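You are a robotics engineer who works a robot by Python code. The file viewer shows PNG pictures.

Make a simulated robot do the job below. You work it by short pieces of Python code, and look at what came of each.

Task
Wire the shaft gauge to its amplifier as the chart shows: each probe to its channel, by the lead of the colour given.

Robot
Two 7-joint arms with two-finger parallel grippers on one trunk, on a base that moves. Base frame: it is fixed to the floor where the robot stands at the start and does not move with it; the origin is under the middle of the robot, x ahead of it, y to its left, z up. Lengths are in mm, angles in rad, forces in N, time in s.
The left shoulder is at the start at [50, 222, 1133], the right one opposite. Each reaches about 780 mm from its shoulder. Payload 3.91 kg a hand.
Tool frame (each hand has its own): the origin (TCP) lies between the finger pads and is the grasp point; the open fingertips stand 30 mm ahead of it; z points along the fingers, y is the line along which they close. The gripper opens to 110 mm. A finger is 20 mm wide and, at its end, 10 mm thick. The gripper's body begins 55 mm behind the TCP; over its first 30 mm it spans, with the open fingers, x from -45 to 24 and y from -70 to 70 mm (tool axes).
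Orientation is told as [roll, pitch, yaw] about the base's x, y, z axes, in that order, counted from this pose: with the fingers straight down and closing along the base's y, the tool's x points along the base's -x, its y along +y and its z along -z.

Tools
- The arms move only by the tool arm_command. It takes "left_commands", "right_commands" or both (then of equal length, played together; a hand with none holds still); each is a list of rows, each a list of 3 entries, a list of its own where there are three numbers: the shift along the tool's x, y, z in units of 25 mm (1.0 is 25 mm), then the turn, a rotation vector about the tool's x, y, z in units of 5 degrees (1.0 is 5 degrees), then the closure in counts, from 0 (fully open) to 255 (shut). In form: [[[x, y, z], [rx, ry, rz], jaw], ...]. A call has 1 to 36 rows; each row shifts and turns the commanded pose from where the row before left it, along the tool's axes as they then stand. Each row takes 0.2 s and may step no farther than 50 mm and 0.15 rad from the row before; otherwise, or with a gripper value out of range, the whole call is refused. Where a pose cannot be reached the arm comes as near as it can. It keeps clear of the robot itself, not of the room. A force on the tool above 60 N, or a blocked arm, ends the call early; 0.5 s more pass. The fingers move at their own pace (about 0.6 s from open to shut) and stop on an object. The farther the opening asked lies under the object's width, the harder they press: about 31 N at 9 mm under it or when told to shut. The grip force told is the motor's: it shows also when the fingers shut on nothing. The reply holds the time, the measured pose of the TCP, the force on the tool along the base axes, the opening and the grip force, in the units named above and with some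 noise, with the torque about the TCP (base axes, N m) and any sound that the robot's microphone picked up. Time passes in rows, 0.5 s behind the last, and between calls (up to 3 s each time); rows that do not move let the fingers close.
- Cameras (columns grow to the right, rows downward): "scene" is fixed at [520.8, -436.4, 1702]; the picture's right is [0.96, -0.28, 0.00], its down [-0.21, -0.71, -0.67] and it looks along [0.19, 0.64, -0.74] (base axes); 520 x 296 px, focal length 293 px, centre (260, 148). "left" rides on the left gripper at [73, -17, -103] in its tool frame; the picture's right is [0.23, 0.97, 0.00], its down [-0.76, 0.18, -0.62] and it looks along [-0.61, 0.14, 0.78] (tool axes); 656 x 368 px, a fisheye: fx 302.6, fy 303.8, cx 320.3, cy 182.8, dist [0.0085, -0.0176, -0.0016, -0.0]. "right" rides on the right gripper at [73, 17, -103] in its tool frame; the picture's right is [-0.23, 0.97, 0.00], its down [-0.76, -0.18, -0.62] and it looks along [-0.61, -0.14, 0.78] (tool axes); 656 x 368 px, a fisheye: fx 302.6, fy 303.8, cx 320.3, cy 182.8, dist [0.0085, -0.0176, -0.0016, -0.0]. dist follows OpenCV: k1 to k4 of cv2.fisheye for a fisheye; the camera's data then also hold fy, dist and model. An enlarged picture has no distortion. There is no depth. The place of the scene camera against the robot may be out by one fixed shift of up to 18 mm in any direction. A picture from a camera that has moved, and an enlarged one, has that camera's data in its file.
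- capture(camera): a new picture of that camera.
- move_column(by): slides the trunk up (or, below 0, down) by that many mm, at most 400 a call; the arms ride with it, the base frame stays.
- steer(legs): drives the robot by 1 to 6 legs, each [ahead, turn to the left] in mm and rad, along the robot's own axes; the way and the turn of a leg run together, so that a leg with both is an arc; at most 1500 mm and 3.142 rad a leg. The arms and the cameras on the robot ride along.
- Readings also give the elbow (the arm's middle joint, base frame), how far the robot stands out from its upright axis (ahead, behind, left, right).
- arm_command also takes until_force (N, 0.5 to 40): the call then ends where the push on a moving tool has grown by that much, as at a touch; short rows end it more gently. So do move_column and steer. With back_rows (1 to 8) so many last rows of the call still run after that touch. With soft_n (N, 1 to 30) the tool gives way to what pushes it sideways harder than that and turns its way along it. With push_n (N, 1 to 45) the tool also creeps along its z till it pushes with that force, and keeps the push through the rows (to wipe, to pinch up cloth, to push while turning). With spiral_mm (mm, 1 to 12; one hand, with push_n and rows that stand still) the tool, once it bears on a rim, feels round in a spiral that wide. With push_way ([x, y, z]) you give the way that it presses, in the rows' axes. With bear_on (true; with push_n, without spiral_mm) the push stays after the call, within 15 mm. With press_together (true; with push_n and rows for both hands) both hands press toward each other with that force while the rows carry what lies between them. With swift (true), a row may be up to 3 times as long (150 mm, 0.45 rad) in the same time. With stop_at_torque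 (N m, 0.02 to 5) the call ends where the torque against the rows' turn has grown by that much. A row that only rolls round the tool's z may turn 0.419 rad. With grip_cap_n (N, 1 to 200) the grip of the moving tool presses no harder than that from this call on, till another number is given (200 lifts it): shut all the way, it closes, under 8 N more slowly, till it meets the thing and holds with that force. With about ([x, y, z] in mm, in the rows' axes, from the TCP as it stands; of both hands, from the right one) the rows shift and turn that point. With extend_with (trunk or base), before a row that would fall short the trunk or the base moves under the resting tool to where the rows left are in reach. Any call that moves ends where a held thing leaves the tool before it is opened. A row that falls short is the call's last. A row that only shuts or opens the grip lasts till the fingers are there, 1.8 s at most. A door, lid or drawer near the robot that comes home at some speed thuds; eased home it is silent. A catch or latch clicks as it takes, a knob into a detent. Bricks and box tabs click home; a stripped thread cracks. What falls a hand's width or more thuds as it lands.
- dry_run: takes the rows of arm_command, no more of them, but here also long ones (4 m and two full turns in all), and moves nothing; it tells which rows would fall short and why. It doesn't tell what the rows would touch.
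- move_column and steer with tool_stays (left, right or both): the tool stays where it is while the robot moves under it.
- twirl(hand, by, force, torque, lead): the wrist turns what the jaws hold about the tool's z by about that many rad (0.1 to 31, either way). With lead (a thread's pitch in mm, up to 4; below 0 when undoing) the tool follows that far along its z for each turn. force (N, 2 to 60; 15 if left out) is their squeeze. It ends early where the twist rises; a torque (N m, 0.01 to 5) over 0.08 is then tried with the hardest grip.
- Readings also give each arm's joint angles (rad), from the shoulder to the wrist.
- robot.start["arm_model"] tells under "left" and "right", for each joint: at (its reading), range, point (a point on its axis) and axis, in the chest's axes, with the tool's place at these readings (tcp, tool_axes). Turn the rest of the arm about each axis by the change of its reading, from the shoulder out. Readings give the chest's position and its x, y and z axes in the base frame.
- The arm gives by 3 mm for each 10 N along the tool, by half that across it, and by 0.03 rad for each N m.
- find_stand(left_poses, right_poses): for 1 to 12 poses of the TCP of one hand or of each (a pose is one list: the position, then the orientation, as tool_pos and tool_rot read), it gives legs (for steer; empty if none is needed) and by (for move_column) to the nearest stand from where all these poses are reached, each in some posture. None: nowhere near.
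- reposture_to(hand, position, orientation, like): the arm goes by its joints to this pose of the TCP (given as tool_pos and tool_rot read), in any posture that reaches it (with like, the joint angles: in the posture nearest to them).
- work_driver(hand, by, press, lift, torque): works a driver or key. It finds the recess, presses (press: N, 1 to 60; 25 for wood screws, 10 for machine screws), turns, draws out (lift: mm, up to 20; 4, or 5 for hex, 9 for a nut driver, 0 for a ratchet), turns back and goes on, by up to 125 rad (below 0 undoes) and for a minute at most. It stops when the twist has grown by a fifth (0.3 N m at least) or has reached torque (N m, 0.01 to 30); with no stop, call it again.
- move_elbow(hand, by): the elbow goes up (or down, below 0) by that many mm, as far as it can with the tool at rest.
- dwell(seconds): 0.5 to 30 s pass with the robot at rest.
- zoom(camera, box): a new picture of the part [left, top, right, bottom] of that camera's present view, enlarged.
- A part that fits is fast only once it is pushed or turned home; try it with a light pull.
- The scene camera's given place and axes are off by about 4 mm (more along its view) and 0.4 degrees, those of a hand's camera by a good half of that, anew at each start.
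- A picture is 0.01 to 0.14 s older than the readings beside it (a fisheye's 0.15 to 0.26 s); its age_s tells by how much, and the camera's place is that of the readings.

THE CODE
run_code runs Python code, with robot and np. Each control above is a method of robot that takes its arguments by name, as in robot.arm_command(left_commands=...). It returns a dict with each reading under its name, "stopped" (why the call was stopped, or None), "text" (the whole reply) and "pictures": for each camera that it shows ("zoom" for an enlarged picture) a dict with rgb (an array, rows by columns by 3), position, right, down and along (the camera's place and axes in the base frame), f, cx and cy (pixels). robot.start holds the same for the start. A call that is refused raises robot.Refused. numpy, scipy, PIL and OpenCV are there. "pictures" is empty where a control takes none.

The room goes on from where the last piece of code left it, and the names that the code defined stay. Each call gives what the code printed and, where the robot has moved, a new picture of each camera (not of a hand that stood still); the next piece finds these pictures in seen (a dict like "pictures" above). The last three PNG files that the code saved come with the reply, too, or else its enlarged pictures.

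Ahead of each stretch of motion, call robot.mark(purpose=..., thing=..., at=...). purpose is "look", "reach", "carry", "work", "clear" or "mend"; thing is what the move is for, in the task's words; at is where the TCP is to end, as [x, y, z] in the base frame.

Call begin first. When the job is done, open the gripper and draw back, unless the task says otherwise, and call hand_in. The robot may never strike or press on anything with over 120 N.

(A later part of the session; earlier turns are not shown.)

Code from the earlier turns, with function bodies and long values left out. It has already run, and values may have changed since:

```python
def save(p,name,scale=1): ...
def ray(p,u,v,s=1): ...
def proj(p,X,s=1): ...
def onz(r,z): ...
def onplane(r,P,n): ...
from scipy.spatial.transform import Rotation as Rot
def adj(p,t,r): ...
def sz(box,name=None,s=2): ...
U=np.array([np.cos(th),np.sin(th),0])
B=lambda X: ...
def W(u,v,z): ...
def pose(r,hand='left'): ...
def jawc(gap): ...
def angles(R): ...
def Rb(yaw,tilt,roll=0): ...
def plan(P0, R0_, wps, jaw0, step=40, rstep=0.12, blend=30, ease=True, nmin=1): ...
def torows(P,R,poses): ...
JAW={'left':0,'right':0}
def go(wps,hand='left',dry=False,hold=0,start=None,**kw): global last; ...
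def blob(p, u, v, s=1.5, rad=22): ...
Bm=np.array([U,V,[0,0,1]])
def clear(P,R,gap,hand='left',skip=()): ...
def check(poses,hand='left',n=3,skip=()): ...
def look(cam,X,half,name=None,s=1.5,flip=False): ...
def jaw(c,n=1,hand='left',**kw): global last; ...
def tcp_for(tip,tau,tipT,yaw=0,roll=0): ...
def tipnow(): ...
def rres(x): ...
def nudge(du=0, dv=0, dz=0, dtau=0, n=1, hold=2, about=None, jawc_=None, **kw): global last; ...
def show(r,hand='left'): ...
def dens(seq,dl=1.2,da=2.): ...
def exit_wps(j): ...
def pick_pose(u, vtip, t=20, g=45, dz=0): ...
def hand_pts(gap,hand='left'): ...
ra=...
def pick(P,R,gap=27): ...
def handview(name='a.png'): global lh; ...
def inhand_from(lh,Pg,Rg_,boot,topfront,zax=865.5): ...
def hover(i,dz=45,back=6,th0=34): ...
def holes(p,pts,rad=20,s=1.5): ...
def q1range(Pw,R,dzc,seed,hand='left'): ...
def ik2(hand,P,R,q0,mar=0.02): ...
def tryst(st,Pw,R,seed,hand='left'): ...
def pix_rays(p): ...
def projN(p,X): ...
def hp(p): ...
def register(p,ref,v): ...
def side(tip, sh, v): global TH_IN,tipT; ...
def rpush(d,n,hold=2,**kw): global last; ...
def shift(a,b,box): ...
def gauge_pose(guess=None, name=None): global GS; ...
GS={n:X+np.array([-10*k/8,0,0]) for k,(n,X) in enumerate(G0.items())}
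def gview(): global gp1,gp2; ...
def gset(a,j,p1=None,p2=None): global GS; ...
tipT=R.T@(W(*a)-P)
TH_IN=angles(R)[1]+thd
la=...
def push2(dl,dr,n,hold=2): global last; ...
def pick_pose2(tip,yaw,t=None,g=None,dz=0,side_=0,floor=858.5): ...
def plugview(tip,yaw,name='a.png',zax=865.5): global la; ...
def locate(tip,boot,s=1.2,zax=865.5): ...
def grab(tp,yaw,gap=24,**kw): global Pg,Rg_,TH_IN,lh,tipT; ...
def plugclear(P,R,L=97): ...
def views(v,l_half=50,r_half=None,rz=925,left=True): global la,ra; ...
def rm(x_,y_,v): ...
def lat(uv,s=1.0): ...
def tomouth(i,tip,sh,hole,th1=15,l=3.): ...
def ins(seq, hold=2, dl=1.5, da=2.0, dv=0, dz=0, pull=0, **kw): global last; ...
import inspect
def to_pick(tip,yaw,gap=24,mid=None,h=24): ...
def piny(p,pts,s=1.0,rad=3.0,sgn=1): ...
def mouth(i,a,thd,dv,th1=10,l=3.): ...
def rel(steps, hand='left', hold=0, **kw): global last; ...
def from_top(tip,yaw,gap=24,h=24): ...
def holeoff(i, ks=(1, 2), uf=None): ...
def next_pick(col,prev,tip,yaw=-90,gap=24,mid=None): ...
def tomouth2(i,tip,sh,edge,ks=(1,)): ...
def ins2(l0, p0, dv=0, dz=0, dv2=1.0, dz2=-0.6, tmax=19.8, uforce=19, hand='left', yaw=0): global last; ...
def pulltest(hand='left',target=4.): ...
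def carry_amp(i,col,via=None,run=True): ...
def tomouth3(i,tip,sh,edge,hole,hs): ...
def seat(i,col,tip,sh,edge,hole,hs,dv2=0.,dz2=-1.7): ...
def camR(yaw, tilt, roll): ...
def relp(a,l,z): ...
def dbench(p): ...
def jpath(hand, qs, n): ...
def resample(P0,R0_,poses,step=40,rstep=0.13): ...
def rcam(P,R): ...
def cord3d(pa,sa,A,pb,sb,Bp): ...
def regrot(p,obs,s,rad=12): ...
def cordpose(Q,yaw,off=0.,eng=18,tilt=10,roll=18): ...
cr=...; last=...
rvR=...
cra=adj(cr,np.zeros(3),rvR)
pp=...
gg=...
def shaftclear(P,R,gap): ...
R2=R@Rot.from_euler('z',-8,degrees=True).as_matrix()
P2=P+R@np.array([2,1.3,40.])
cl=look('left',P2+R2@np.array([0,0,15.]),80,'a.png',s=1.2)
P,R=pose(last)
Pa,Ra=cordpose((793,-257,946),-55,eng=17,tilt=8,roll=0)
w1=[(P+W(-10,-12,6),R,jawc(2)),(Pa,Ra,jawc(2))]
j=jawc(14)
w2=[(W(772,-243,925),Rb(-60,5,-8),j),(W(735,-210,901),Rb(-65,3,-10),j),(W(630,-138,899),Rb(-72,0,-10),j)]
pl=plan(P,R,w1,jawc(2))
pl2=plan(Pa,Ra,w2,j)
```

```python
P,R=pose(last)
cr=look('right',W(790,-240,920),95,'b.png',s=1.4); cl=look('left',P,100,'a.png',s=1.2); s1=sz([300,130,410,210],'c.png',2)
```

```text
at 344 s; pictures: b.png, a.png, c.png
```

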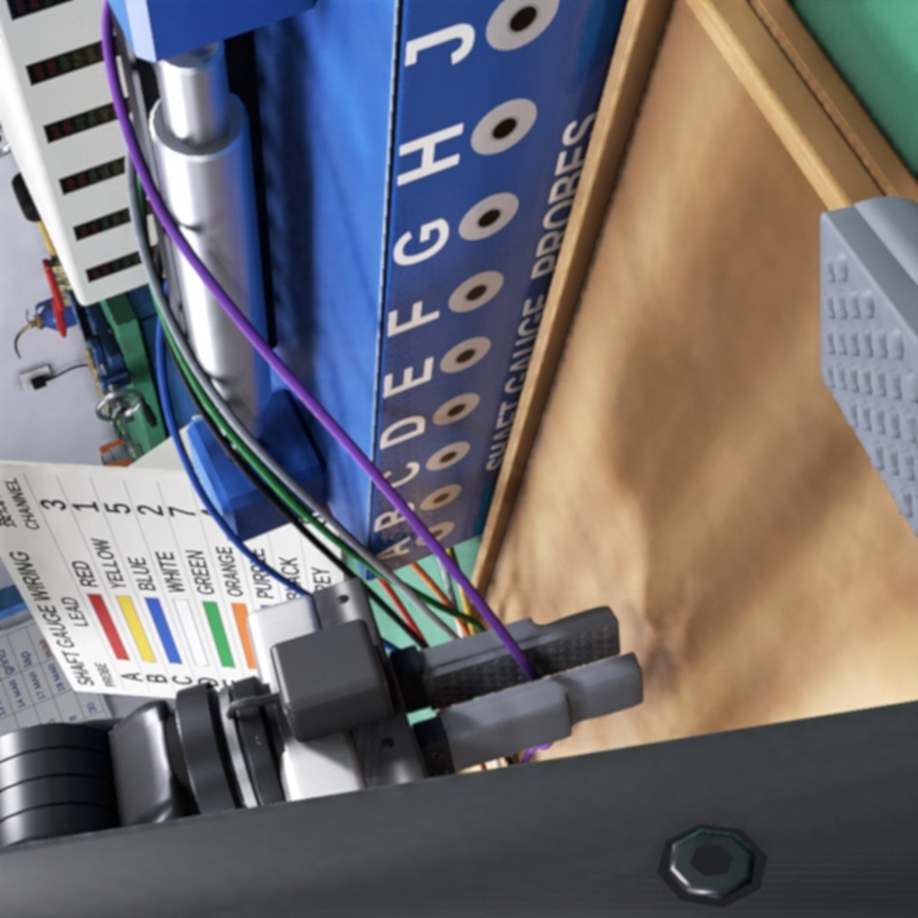

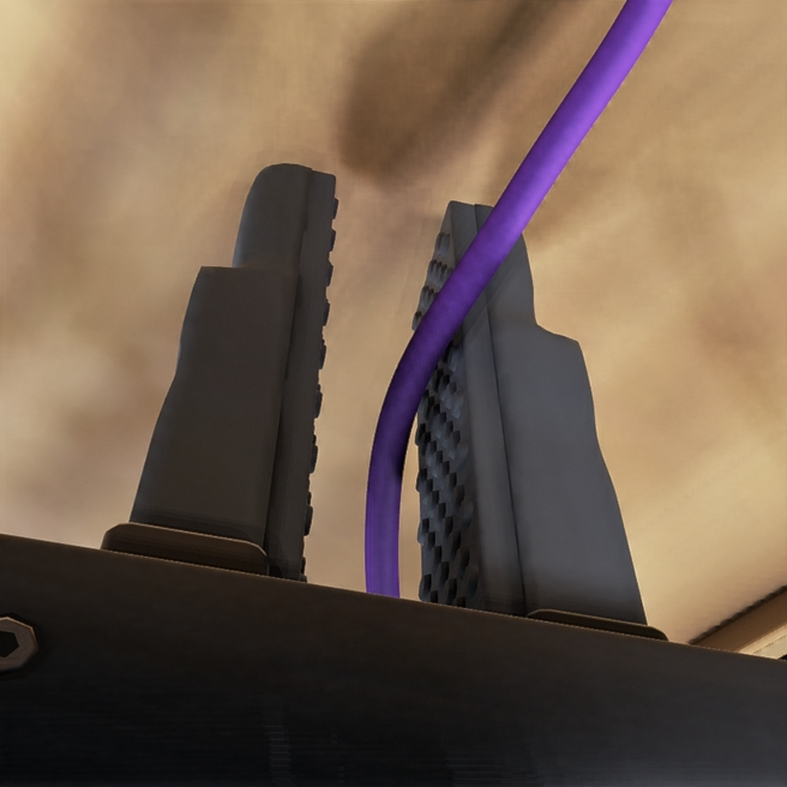

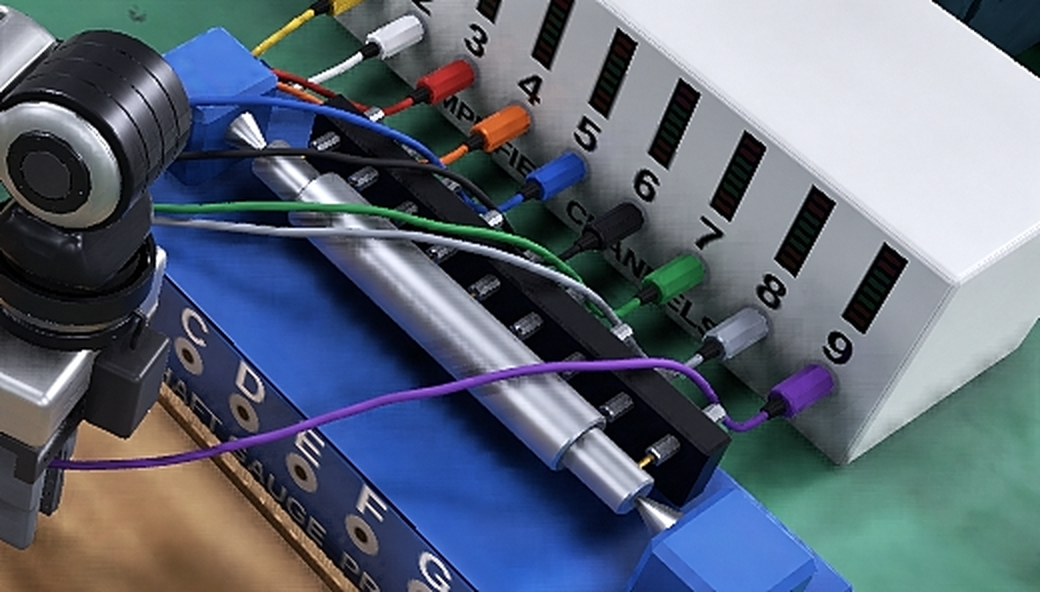

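```python
s1=sz([225,125,305,200],'a.png',2)
cl=look('left',W(735,-110,875),100,'b.png',s=1.2)
for p in [(525,315),(550,355),(565,390),(600,425),(630,475),(660,508)]: pass
```

```text
at 344 s; pictures: a.png, b.png
```

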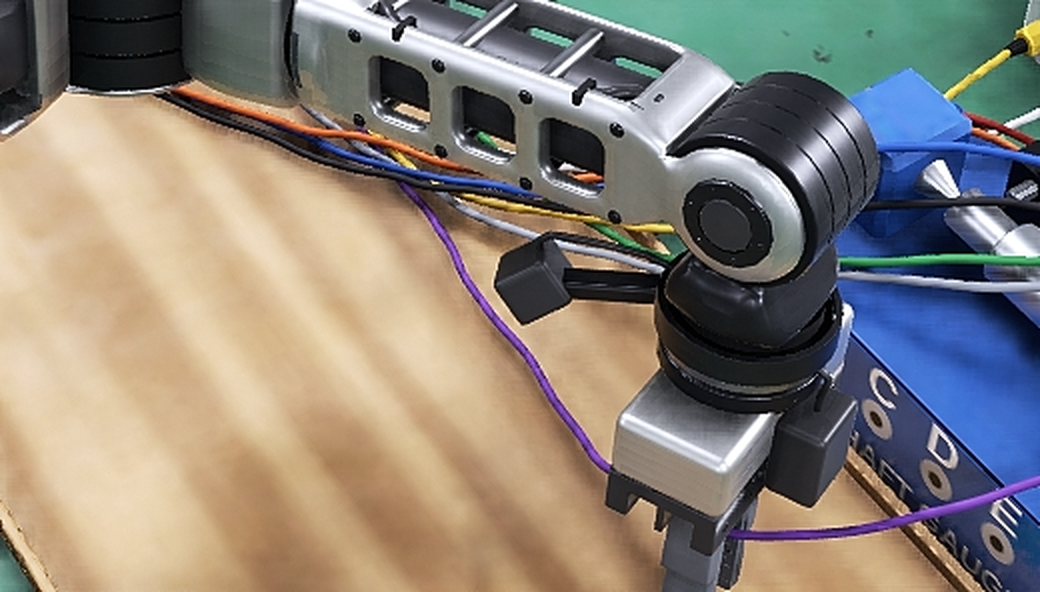

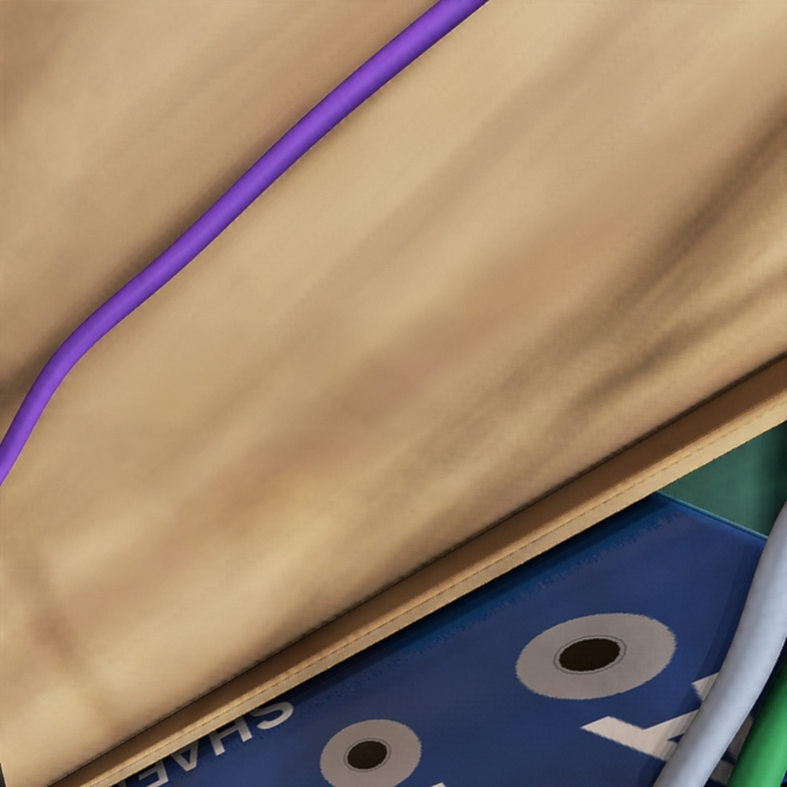

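```python
sp=[(405,188),(430,215),(455,255),(470,290),(500,327),(535,365),(560,410),(600,462)]
for p in sp: print(p,B(onz(ray(s1,*p,2),861)),B(onz(ray(s1,*p,2),870)))
print(cord3d(cl,1.2,[(455,5),(330,108),(200,238),(75,345),(15,440)],s1,2,sp))
print([B(onz(ray(s1,*p,2),875)) for p in [(440,197),(480,217),(520,232)]])
```

```text
(405, 188) [732.9  66.  861. ] [728.8  59.1 870. ]
(430, 215) [733.7  44.7 861. ] [729.6  38.  870. ]
(455, 255) [730.  17. 861.] [725.9  10.6 870. ]
(470, 290) [724.2  -4.8 861. ] [720.2 -10.9 870. ]
(500, 327) [723.6 -30.7 861. ] [719.6 -36.6 870. ]
(535, 365) [724.7 -57.8 861. ] [720.7 -63.3 870. ]
(560, 410) [719.7 -84.8 861. ] [715.8 -90.  870. ]
(600, 462) [ 718.3 -117.6  861. ] [ 714.4 -122.5  870. ]
[[ 715.8  -74.4  878.7    0. ]
 [ 712.6  -88.5  880.7    0. ]
 [ 712.6 -106.6  875.9    0. ]
 [ 706.8 -128.4  887.7    0. ]
 [ 703.6 -141.1  903.     3.5]]
[array([737.4,  41.2, 875. ]), array([746.3,  20.2, 875. ]), array([756.8,   2. , 875. ])]
at 344 s; pictures: none, as the robot has not moved
```

```python
P,R=pose(last); j=jawc(26); Rq=Rb(-90,0,0)
w=[(W(716,-150,925),Rb(-75,2,-4),j),(W(724,-20,925),Rq,j),(W(724,-8,896),Rq,j)]
check(plan(P,R,w,j)); d=go(w,dry=True)
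if 'every row' in d['text']:
    robot.mark(purpose='reach',thing='purple lead, regrip near the bundle',at=list(W(724,-8,889)))
    go(w,step=35,hold=1)
    cl=look('left',W(724,-8,862),90,'a.png',s=1.0)
    P,R=pose(last); print(proj(cl,W(*B(P)[:2],861),1.0))
```

```text
clear [(6.5, 7, ('finger', 'tray')), (13.0, 7, ('finger', 'table')), (44.4, 0, ('body', 'gauge'))]
8 every row is in reach
t 346.5 P [721.8  -7.7 896.3] ang [-90.4  -0.1  -0.1] F [-0.4  0.4  0.2] gap 25.9 grip 0.1
[311.4 343.9]
at 347 s; pictures: scene, left, a.png
```

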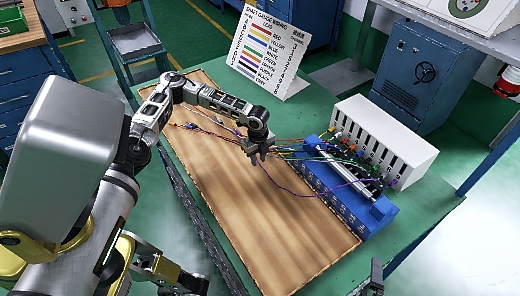

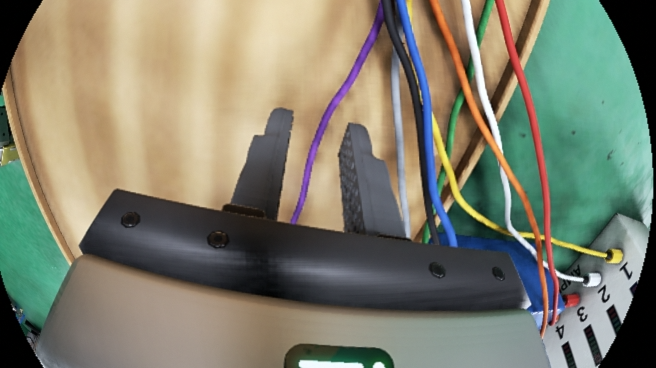

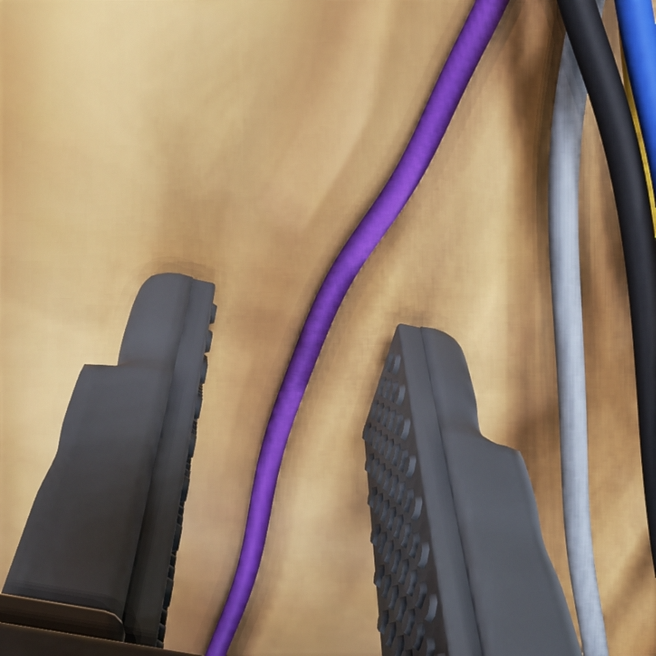

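```python
P,R=pose(last); b=B(P)
go([(W(b[0]-1,b[1],886),R,JAW['left'])],step=2.5,ease=False,until_force=2.5)
jaw(jawc(1),1)
if 2.5<last['left_finger_gap']<5.5:
    robot.mark(purpose='work',thing='purple lead, drawn out from under the others',at=list(W(555,-195,898)))
    j=jawc(1); w=[(W(712,-30,897),Rb(-98,0,0),j),(W(650,-95,898),Rb(-118,0,0),j)]
    d=go(w+[(W(555,-195,898),Rb(-125,0,0),j)],dry=True)
    if 'every row' in d['text']: go(w,step=18)
s1=sz([170,90,330,200],'a.png',2)
```

```text
t 348.3 P [722.1  -9.5 889. ] ang [-90.4  -0.1  -0.1] F [ 0.2 -0.4  0.4] gap 25.9 grip 0.1
    ["stopped in row 5 (left hand): the force on the tool changed by as much as was asked; the commanded pose now lies on the row's line, as far along as the tool got"]
t 348.9 P [722.1  -9.6 889. ] ang [-90.4  -0.1  -0.1] F [ 0.1 -0.4 -0.8] gap 2.5 grip 30.9
at 349 s; pictures: scene, left, a.png
```

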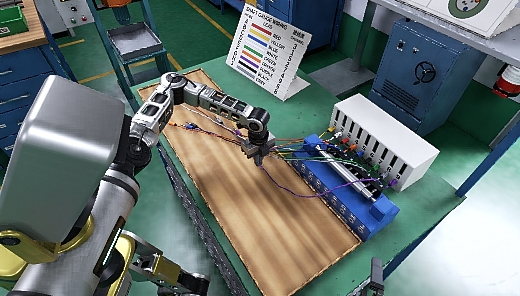

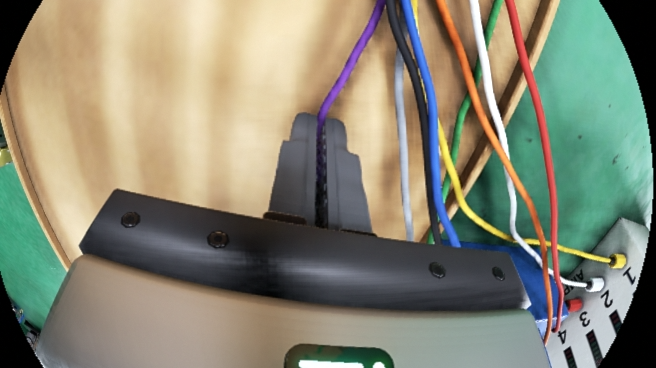

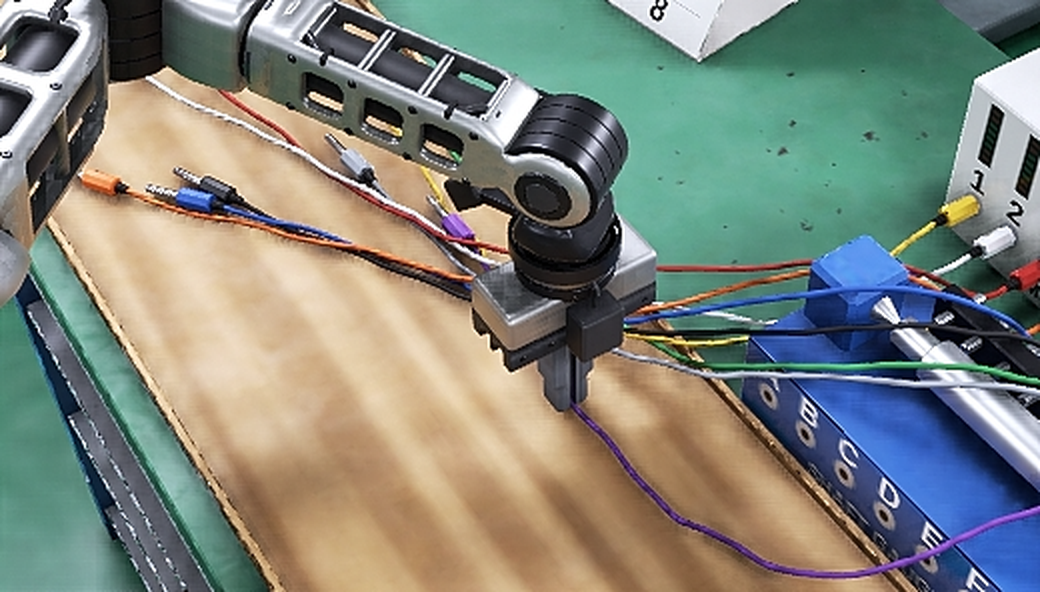

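```python
s1=sz([205,112,265,156],'a.png',2)
```

```text
at 349 s; pictures: a.png
```

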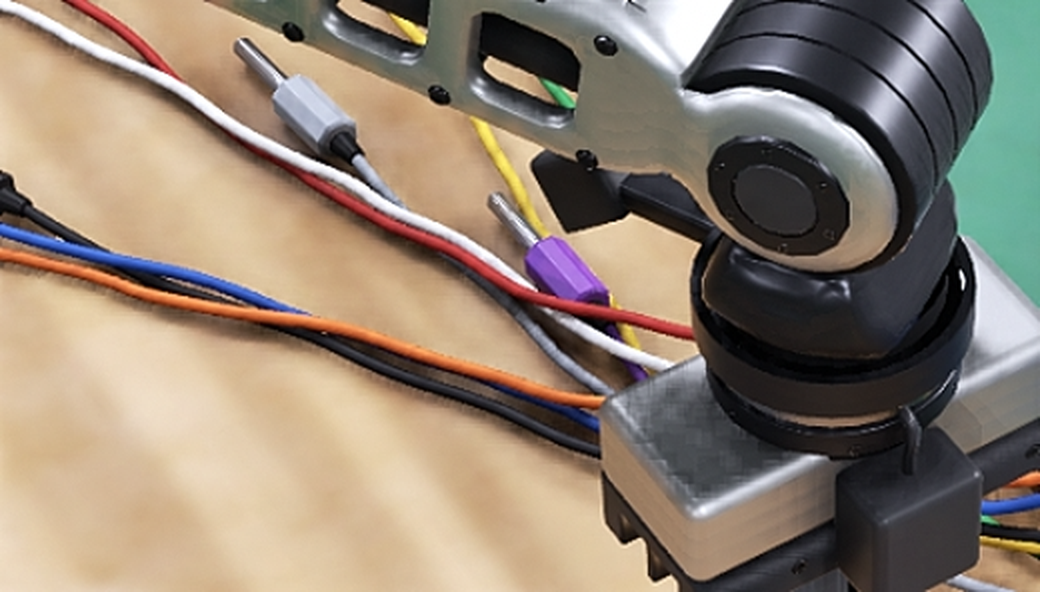

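```python
robot.mark(purpose='work',thing='purple lead, drawn out from under the others',at=list(W(555,-195,898)))
j=JAW['left']; w=[(W(716,-30,896),Rb(-96,0,0),j),(W(650,-110,897),Rb(-118,0,0),j)]
d=go(w+[(W(555,-195,898),Rb(-125,0,0),j)],dry=True)
if 'every row' in d['text']: go(w,step=18,until_force=6)
s1=sz([170,90,330,200],'a.png',2)
```

```text
9 every row is in reach
t 354.4 P [ 651.  -107.6  895.4] ang [-118.    -0.3   -0.1] F [-0.5 -0.7  0. ] gap 2.5 grip 31.0
at 354 s; pictures: scene, left, a.png
```

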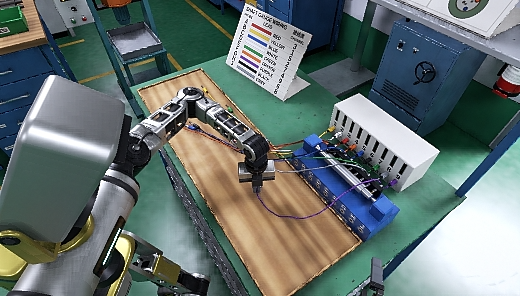

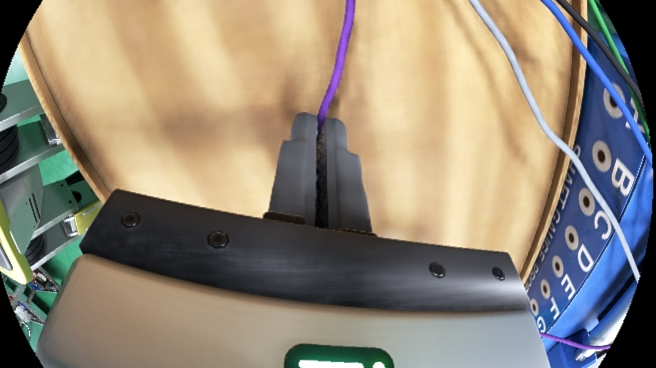

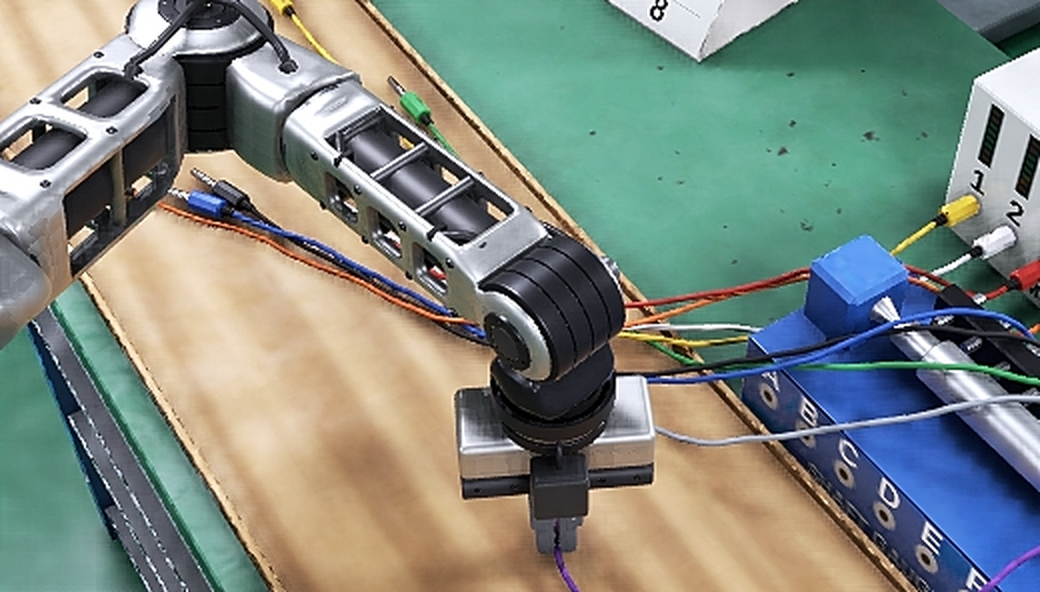

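```python
j=JAW['left']
go([(W(555,-195,893),Rb(-125,0,0),j)],step=18,until_force=6)
s1=sz([170,90,330,200],'a.png',2)
```

```text
t 360.1 P [ 551.7 -194.4  893.4] ang [-124.9    0.5    0.1] F [ 0.5  0.2 -0.2] gap 2.5 grip 32.0
at 360 s; pictures: scene, left, a.png
```

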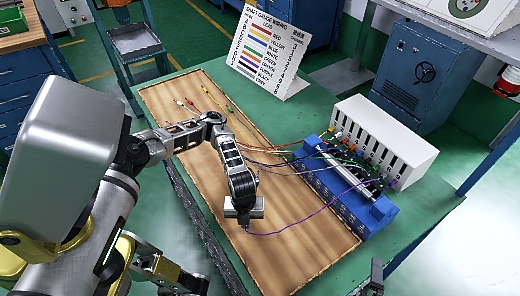

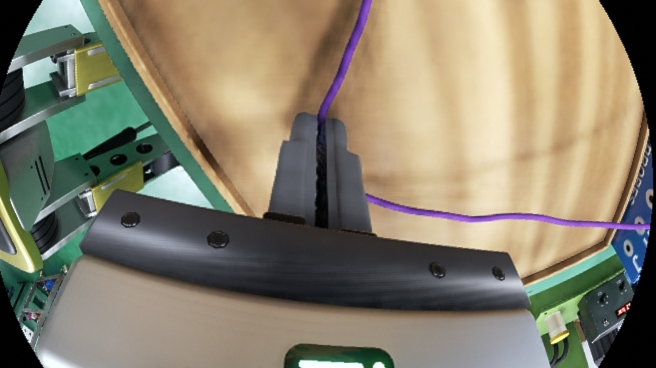

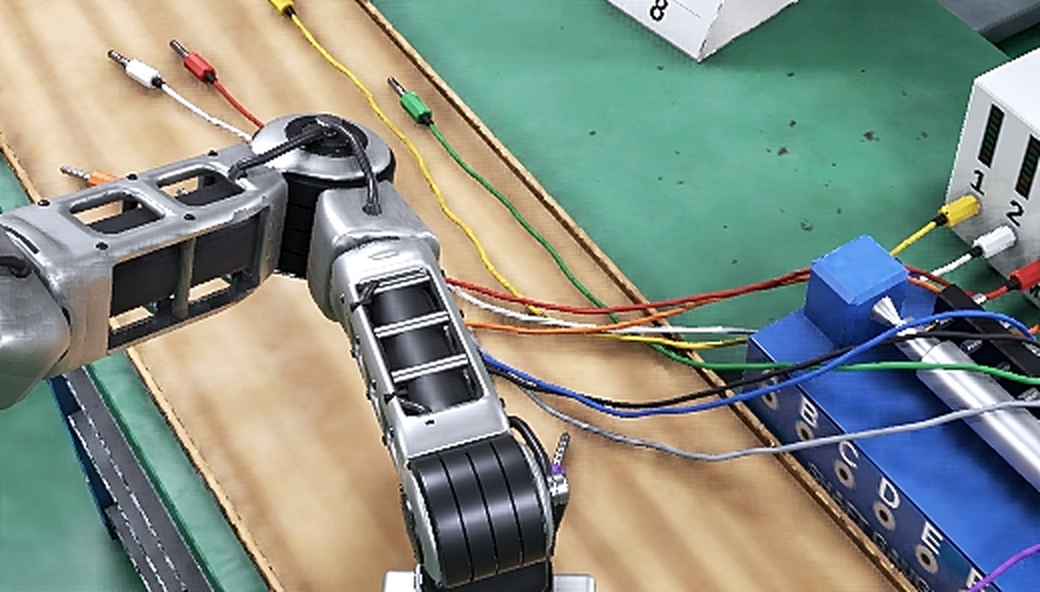

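```python
s2=sz([235,160,285,200],'b.png',2)
tp0=B(onz(ray(s1,566,434,2),865.5))[:2]; sh0=B(onz(ray(s1,559,465,2),865.5))[:2]; d_=tp0-sh0; yw0=np.degrees(np.arctan2(d_[1],d_[0])); print(tp0,sh0,yw0,last['left_joint angles'])
def hover_wps(tip,yaw,gap=24,h=24,lift=45):
    Pp,Rp=pick_pose2(tip,yaw); P,R=pose(last); b=B(P); an=angles(R); j=jawc(gap); pb=B(Pp); y0=an[0]
    return [(W(b[0],b[1],b[2]+lift),Rb(y0+np.sign(yaw-y0)*10,an[1]),j),(W((b[0]+pb[0])/2,(b[1]+pb[1])/2,b[2]+lift+20),Rb((y0+yaw)/2,12),j),(Pp+W(0,0,h+20),Rb(yaw-np.sign(yaw-y0)*8,20),j),(Pp+W(0,0,h),Rp,j)]
wl=hover_wps(tp0,55); J0=JAW['left']; JAW['left']=jawc(24); check(plan(*pose(last),wl,jawc(24))); go(wl,dry=True,rstep=0.135); JAW['left']=J0
```

```text
[699.3 -41.8] [681.5 -60.6] 46.46093654834919 [0.918, 0.974, -1.035, 2.222, 1.274, -1.751, -0.358]
clear [(19.1, 0, ('finger', 'tray')), (25.6, 0, ('finger', 'table')), (39.1, 0, ('finger', 'rimF'))]
25 every row is in reach
at 360 s; pictures: scene, b.png
```

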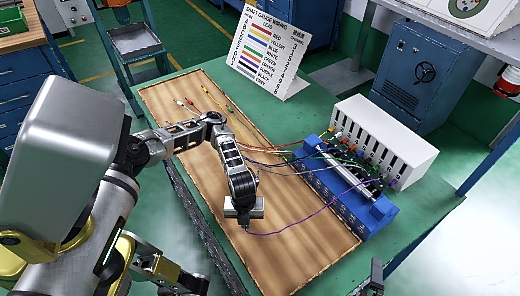

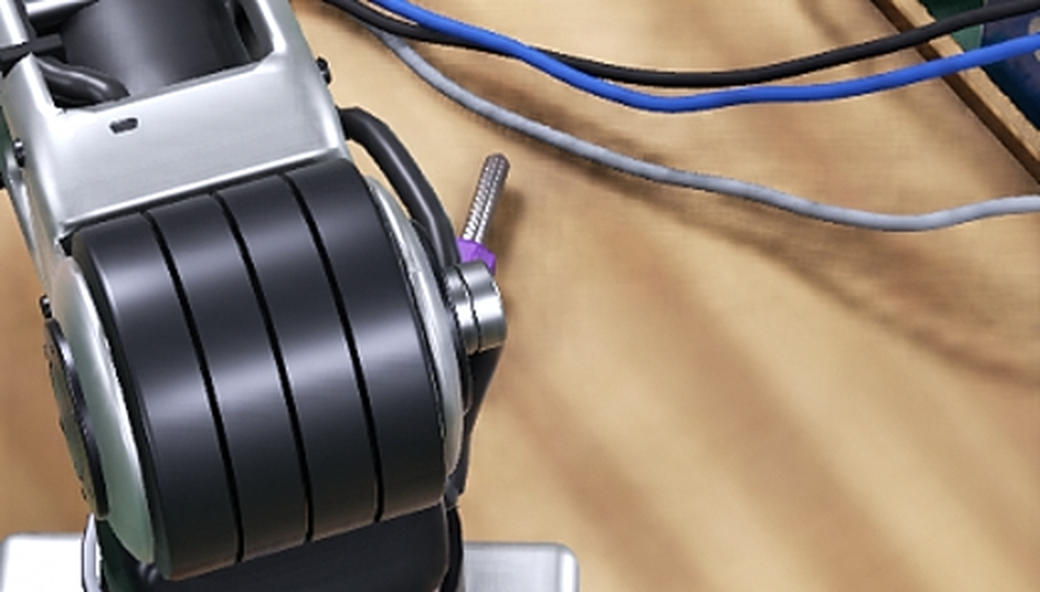

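```python
tp0=B(onz(ray(s2,497,158,2),865.5))[:2]; sh0=B(onz(ray(s2,474,243,2),865.5))[:2]; d_=tp0-sh0; yw0=np.degrees(np.arctan2(d_[1],d_[0])); print(tp0,yw0)
jaw(jawc(24),1)
robot.mark(purpose='reach',thing='purple lead, gauge end',at=list(pick_pose2(tp0,yw0)[0]))
go(hover_wps(tp0,yw0),rstep=0.135,hold=2); print(last['left_joint angles']); plugview(tp0,yw0)
```

```text
[698.9 -41.8] 44.502294193831354
t 360.6 P [ 551.7 -194.5  893.5] ang [-124.9    0.5    0.1] F [-0.6 -0.1  0.4] gap 24.3 grip 0.0
t 366.1 P [663.7 -81.  915.5] ang [44.4 20.2  0.3] F [0.2 0.4 0.3] gap 24.3 grip 0.1
[0.857, 1.262, -0.937, 2.162, 1.105, -1.869, 2.253]
expect tip [329.6 609.7] boot [464.4 198.2]
at 366 s; pictures: scene, left, a.png
```

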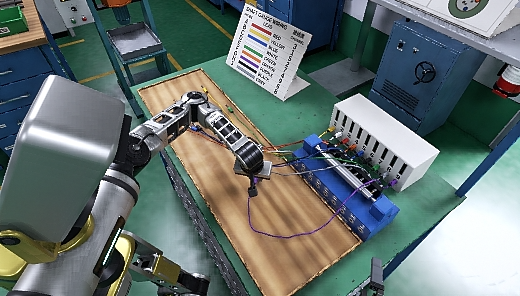

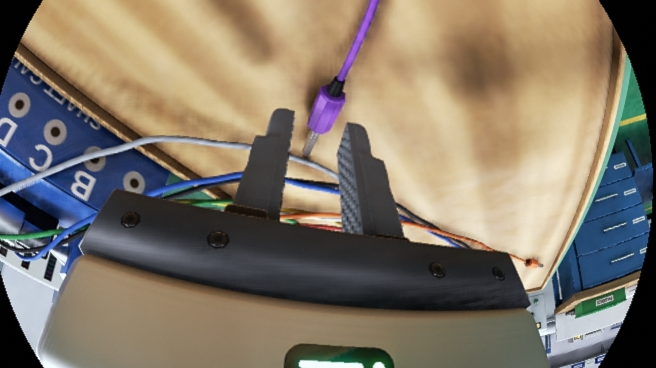

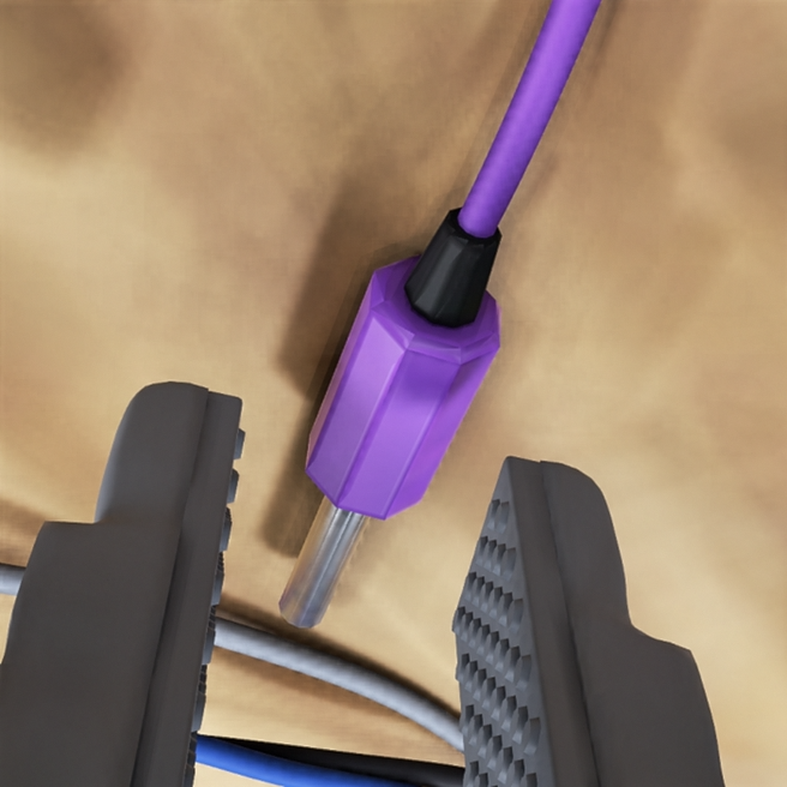

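```python
tp,yw=locate((301,618),(479,223))
grab(tp,yw,gap=24); save(lh,'g.png',0.8)
cr=look('right',W(800,-340,900),62,'b.png',s=1.4); s2=sz([280,160,400,250],'c.png',2)
```

```text
tip [702.5 -42.4] yaw 39.9 len 67.9
t 367.1 P [658.8 -79.8 894.1] ang [39.8 19.8 -0.1] F [-0.1 -0.5 -0.7] gap 24.3 grip 0.1
t 368.9 P [658.5 -77.2 889.4] ang [39.8 20.3  0.1] F [ 0.6  0.1 -1. ] gap 24.3 grip 0.0
    ["stopped in row 6 (left hand): the force on the tool changed by as much as was asked; the commanded pose now lies on the row's line, as far along as the tool got"]
t 369.7 P [658.5 -77.2 889.4] ang [39.8 20.3  0.1] F [-0.8  0.2 -0.3] gap 12.7 grip 31.0
tipT [-44.4   0.   41.9] 20.282705947631147
at 370 s; pictures: scene, left, g.png, b.png, c.png
```

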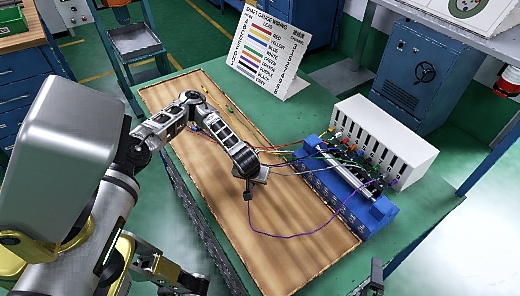

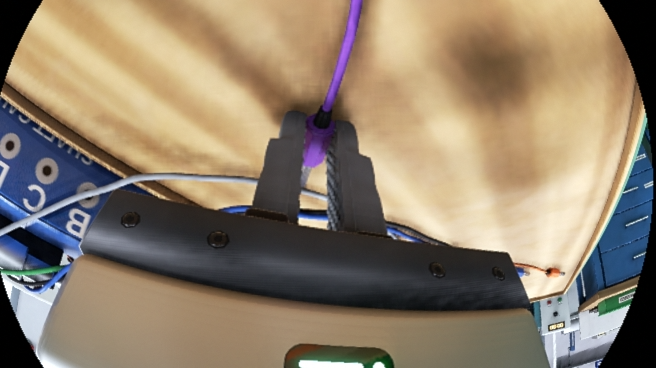

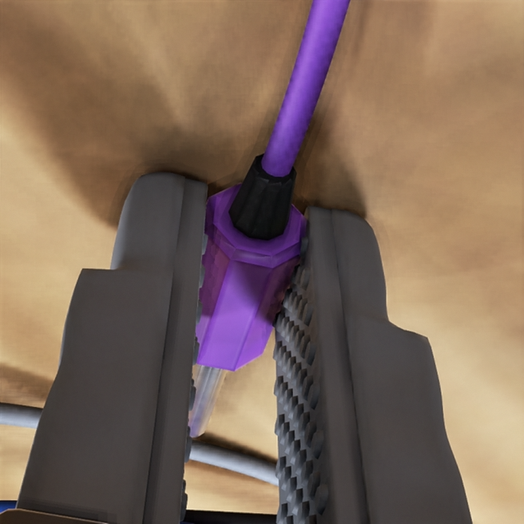

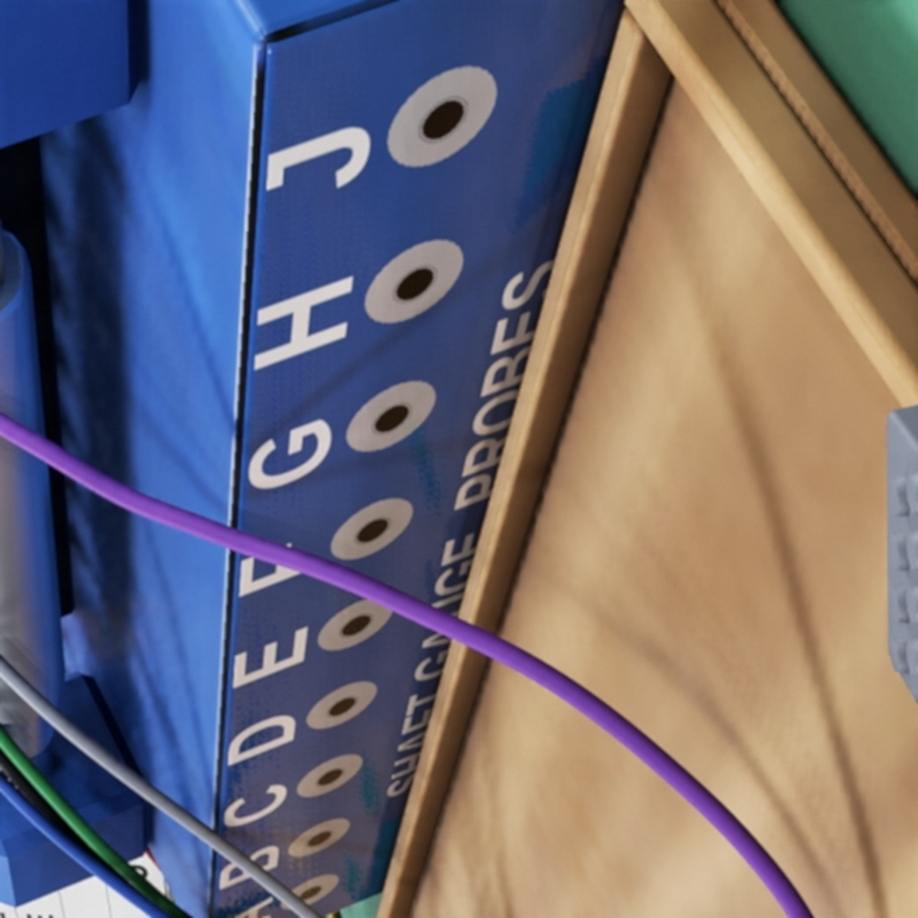

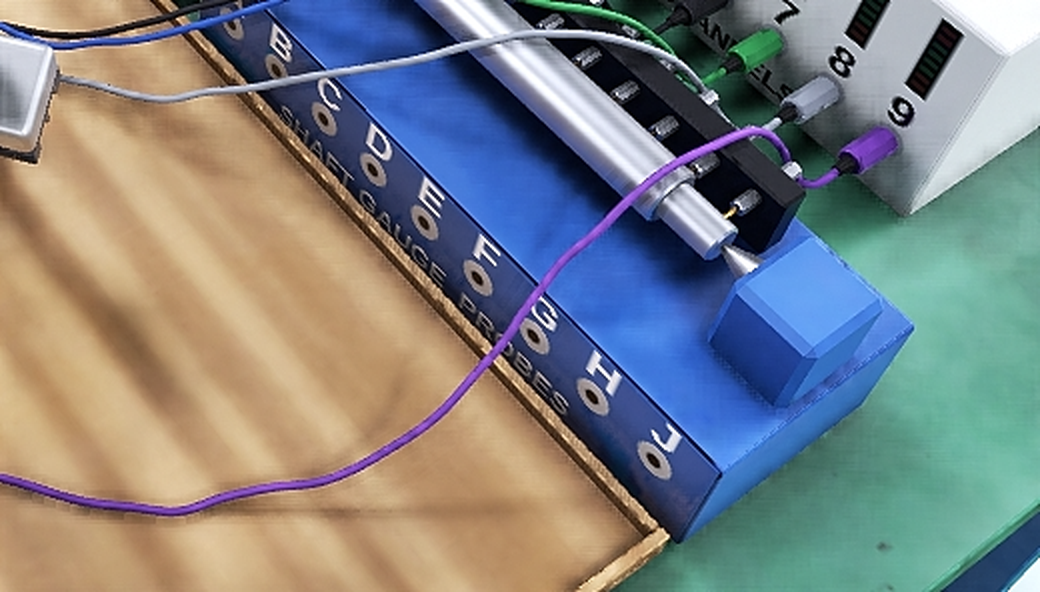

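```python
rvR=regrot(cr,{'J':(442,118),'H':(414,283),'G':(391,417),'F':(372,530),'D':(342,706),'C':(330,775)},1.4,10)
cra=adj(cr,np.zeros(3),rvR)
print(cord3d(s2,2,[(640,190),(590,238),(550,277),(520,320),(490,360),(450,405),(400,442),(340,473),(260,490)],cra,1.4,[(0,425),(130,500),(260,548),(400,605),(520,660),(620,730),(720,820),(795,910)]))
print([B(onz(ray(s2,*p,2),861))[:2] for p in [(260,490),(170,511),(80,500),(0,480)]])
```

```text
rot [-0.4  1.6  0.2] res mm 0.17
[[ 864.7 -323.9  960.2    7.1]
 [ 840.  -329.4  952.     0. ]
 [ 819.  -329.7  937.9    0. ]
 [ 799.4 -334.4  925.1    0.1]
 [ 780.5 -338.1  912.9    0.1]
 [ 757.6 -340.3  897.6    0. ]
 [ 732.  -337.9  885.5    0.1]
 [ 703.7 -331.4  875.4    0. ]
 [ 687.7 -312.1  860.4   13.1]]
[array([ 673.5, -313.1]), array([ 632.7, -298.3]), array([ 601.3, -271.1]), array([ 576. , -242.6])]
at 370 s; pictures: none, as the robot has not moved
```

```python
GY=0.4
def gpose(n,l,dv=0,dz=0):
    g=GS[n]; return tcp_for((g[0]+0.7+l,g[1]+dv,g[2]+dz),TH_IN,tipT,yaw=GY)
def rot90(q):
    q=dict(q); im=np.asarray(q['rgb']); h_,w_=im.shape[:2]
    # turn clockwise by 90 degrees
    q['rgb']=np.ascontiguousarray(np.rot90(im,-1)); r_,d_=np.array(q['right']),np.array(q['down']); cx,cy=q['cx'],q['cy']
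    q['right']=-d_; q['down']=r_; q['cx']=h_-cy; q['cy']=cx; return q
def gviews(n):
    global la,ra
    g=GS[n]; la=look('left',W(g[0],g[1],g[2]+2),50,'a.png',s=1.0)
    X=W(g[0]-28,g[1],g[2]+3); p=robot.capture(camera='right')['pictures']['right']; pa=adj(p,np.zeros(3),rvR)
    half=max(302*52/np.linalg.norm(X-p['position']),30.7); c=proj(pa,X); c=np.clip(c,half,[656-half,368-half])
    ra=rot90(adj(robot.zoom(camera='right',box=[float(c[0]-half),float(c[1]-half),float(c[0]+half),float(c[1]+half)])['pictures']['zoom'],np.zeros(3),rvR)); save(ra,'b.png',1.4)
    print('expect right: hole',np.round(proj(ra,W(*g),1.4)),'tip',np.round(proj(ra,W(*tipnow()),1.4)),'| left hole',np.round(proj(la,W(g[0]+0.7,g[1],g[2]),1.0)))
def carry_g(n,col,vias,run=True,l=-12,**kw):
    P,R=pose(last); b=B(P); an=angles(R); Ph,Rh=gpose(n,l)
    wl=[(P+W(0,0,28),R,255)]+[(W(*p),Rb(y,TH_IN),255) for p,y in vias]+[(Ph,Rh,255)]
    pl=plan(P,R,wl,255,**kw); pl+=[pl[-1]]*2; check(pl[2:])
    d=robot.dry_run(left_commands=torows(P,R,pl+[(*gpose(n,l_),255) for l_ in (10,36)])[:36])['text']; print(len(pl),d)
    if 'every row' not in d or not run: return
    robot.mark(purpose='carry',thing=f'{col} lead to probe {n}',at=list(gpose(n,28)[0]))
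    globals()['last']=robot.arm_command(left_commands=torows(P,R,pl)); show(last); print(last['left_joint angles'],'tip',tipnow()); gviews(n)
print(B(gpose('G',-12)[0]))
carry_g('G','purple',[((680,-170,925),22),((735,-265,917),3),((747,-300,916),0.4)],step=32)
```

```text
[ 750.8 -333.9  914.9]
clear [(23.8, 9, ('finger', 'tray')), (30.3, 9, ('finger', 'table')), (43.5, 9, ('finger', 'rimB'))]
14 every row is in reach
t 372.6 P [ 750.8 -334.1  914.1] ang [ 0.3 20.2 -0.1] F [-0.5 -0.5 -0.5] gap 12.7 grip 31.1
[1.203, 0.531, -1.108, 1.332, 0.845, -1.676, 1.351] tip [ 806.9 -333.8  890.1]
expect right: hole [621. 351.] tip [555. 402.] | left hole [334. 310.]
at 373 s; pictures: scene, left, a.png, b.png
```

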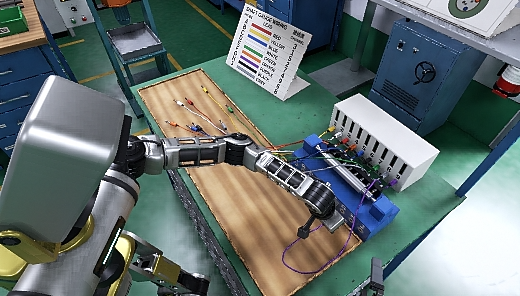

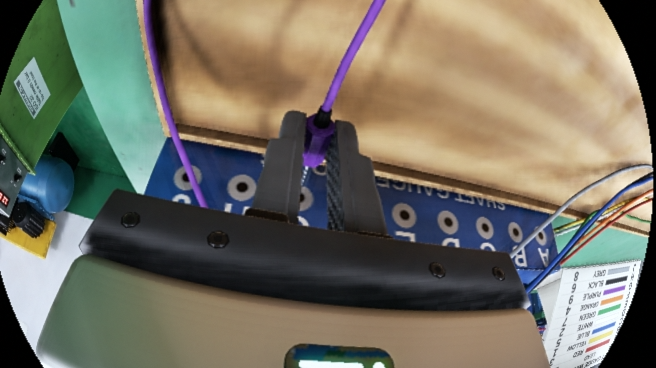

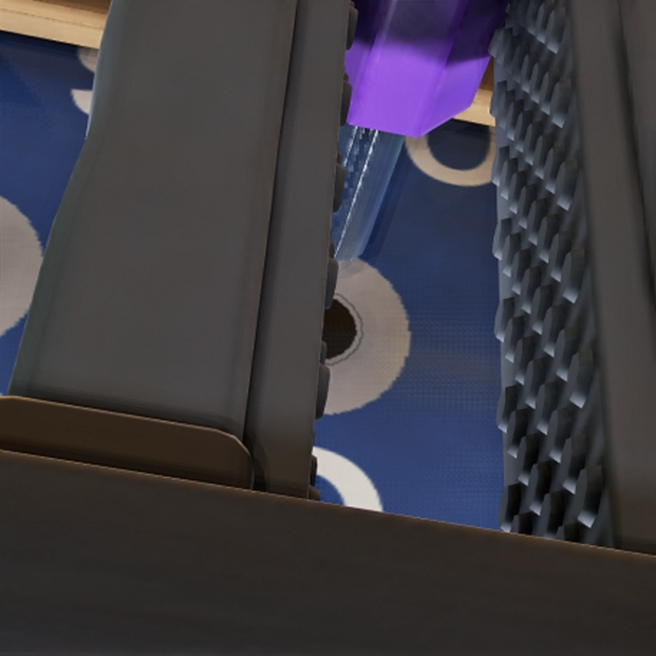

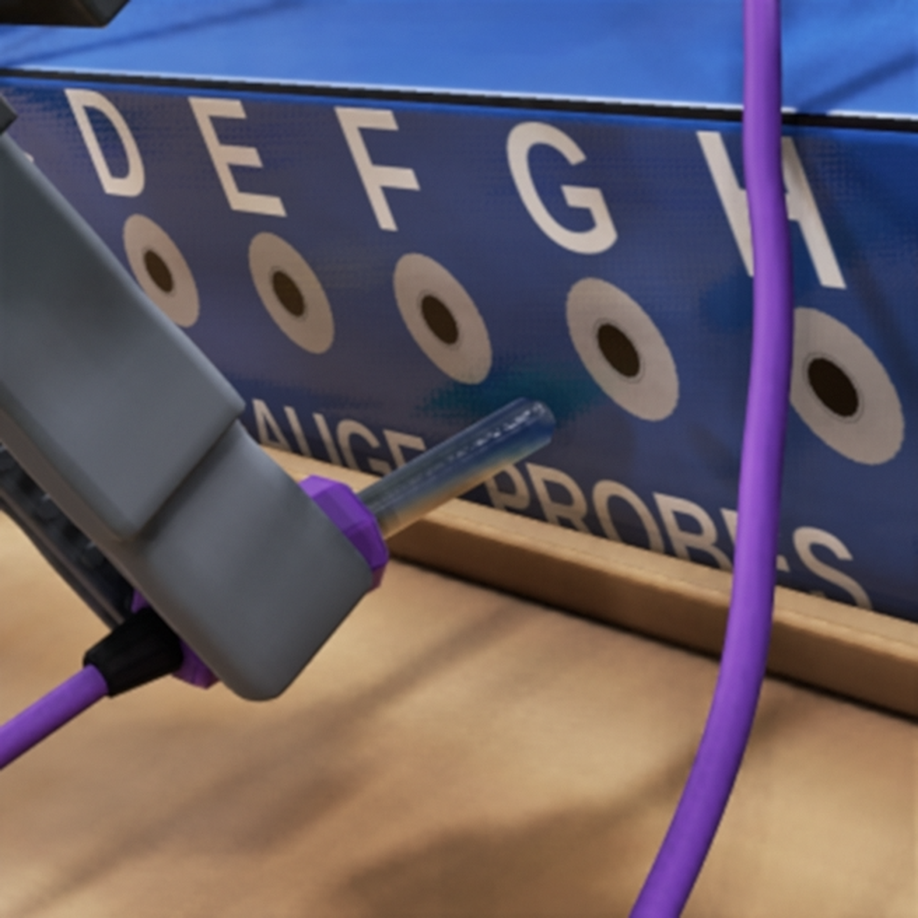

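```python
def gmeas(n,tipR,backR,holeR,edge,holeL,L=66.5):
    # pin against hole, from both hand cameras; sets the in-hand model; returns depth, pitch, dv, dz
    global tipT,TH_IN
    g=GS[n]; P,R=pose(last); F0=W(g[0]+0.7,g[1],g[2])
    Hl=onplane(ray(la,*holeL,1.0),F0,U); hr=onplane(ray(ra,*blob(ra,*holeR,1.4,30),1.4),F0,U); y=R[:,1]
    for it in range(3):
        py=np.mean(piny(la,edge)); dv=(R.T@(Hl-P))[1]-py
        a=onplane(ray(ra,*tipR,1.4),hr-y*dv,y); b=onplane(ray(ra,*backR,1.4),hr-y*dv,y)
        A,Bk=B(a),B(b); thd=np.degrees(np.arctan2(Bk[2]-A[2],A[0]-Bk[0])); d=B(a-hr)
        tipT=R.T@(Hl+(a-hr)-P); tipT[1]=0; TH_IN=angles(R)[1]+thd
    dz=-d[0]*np.sin(np.radians(thd))-d[2]
    print('hole L',B(Hl),'R',B(hr),'len',round(np.linalg.norm(a-b),1),'| l0',round(d[0],1),'pitch',round(thd,1),'dv',round(dv,1),'dz',round(dz,1),'tipT',tipT,'t',round(TH_IN,1))
    return d[0],thd,dv,dz
m=gmeas('G',(540,411),(96,679),(618,349),[(360,252),(381,195),(403,140)],(327,330))
m=gmeas('G',(540,411),(372,515),(618,349),[(360,252),(381,195),(403,140)],(327,330))
```

```text
hole L [ 818.9 -333.9  893.4] R [ 818.9 -331.9  890.5] len 66.2 | l0 -14.7 pitch 1.0 dv 2.4 dz 0.4 tipT [-42.9   0.   37.9] t 21.1
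hole L [ 818.9 -333.9  893.4] R [ 818.9 -331.9  890.5] len 26.1 | l0 -14.7 pitch 0.3 dv 2.4 dz 0.2 tipT [-43.   0.  38.] t 20.5
at 373 s; pictures: none, as the robot has not moved
```

```python
src=inspect.getsource(gmeas).replace("Hl=onplane(ray(la,*holeL,1.0),F0,U)","Hl=onz(ray(la,*holeL,1.0),891.)"); exec(src)
l0,thd,dv,dz=gmeas('G',(540,411),(96,679),(618,349),[(360,252),(381,195),(403,140)],(327,330))
def gnear(n,m,l=-4.):
    l0,thd,dv,dz=m; z=dz+l0*np.sin(np.radians(thd))
    nudge(du=l-l0,dv=dv,dz=z,dtau=thd,n=3,hold=2,until_force=5); gviews(n)
gnear('G',(l0,0.7,dv,0.3))
```

```text
hole L [ 823.4 -333.4  891. ] R [ 818.9 -331.9  890.5] len 66.2 | l0 -14.7 pitch 1.0 dv 2.4 dz 0.4 tipT [-46.3   0.   41.8] t 21.1
t 374.0 P [ 762.6 -331.3  914.4] ang [ 0.6 21.3 -0.1] F [-0.9 -0.6 -0.6] gap 12.7 grip 31.2
   tip [ 820.9 -330.8  892.3] T [-0.02, 0.02, 0.01]
expect right: hole [620. 351.] tip [620. 328.] | left hole [333. 312.]
at 374 s; pictures: scene, left, a.png, b.png
```

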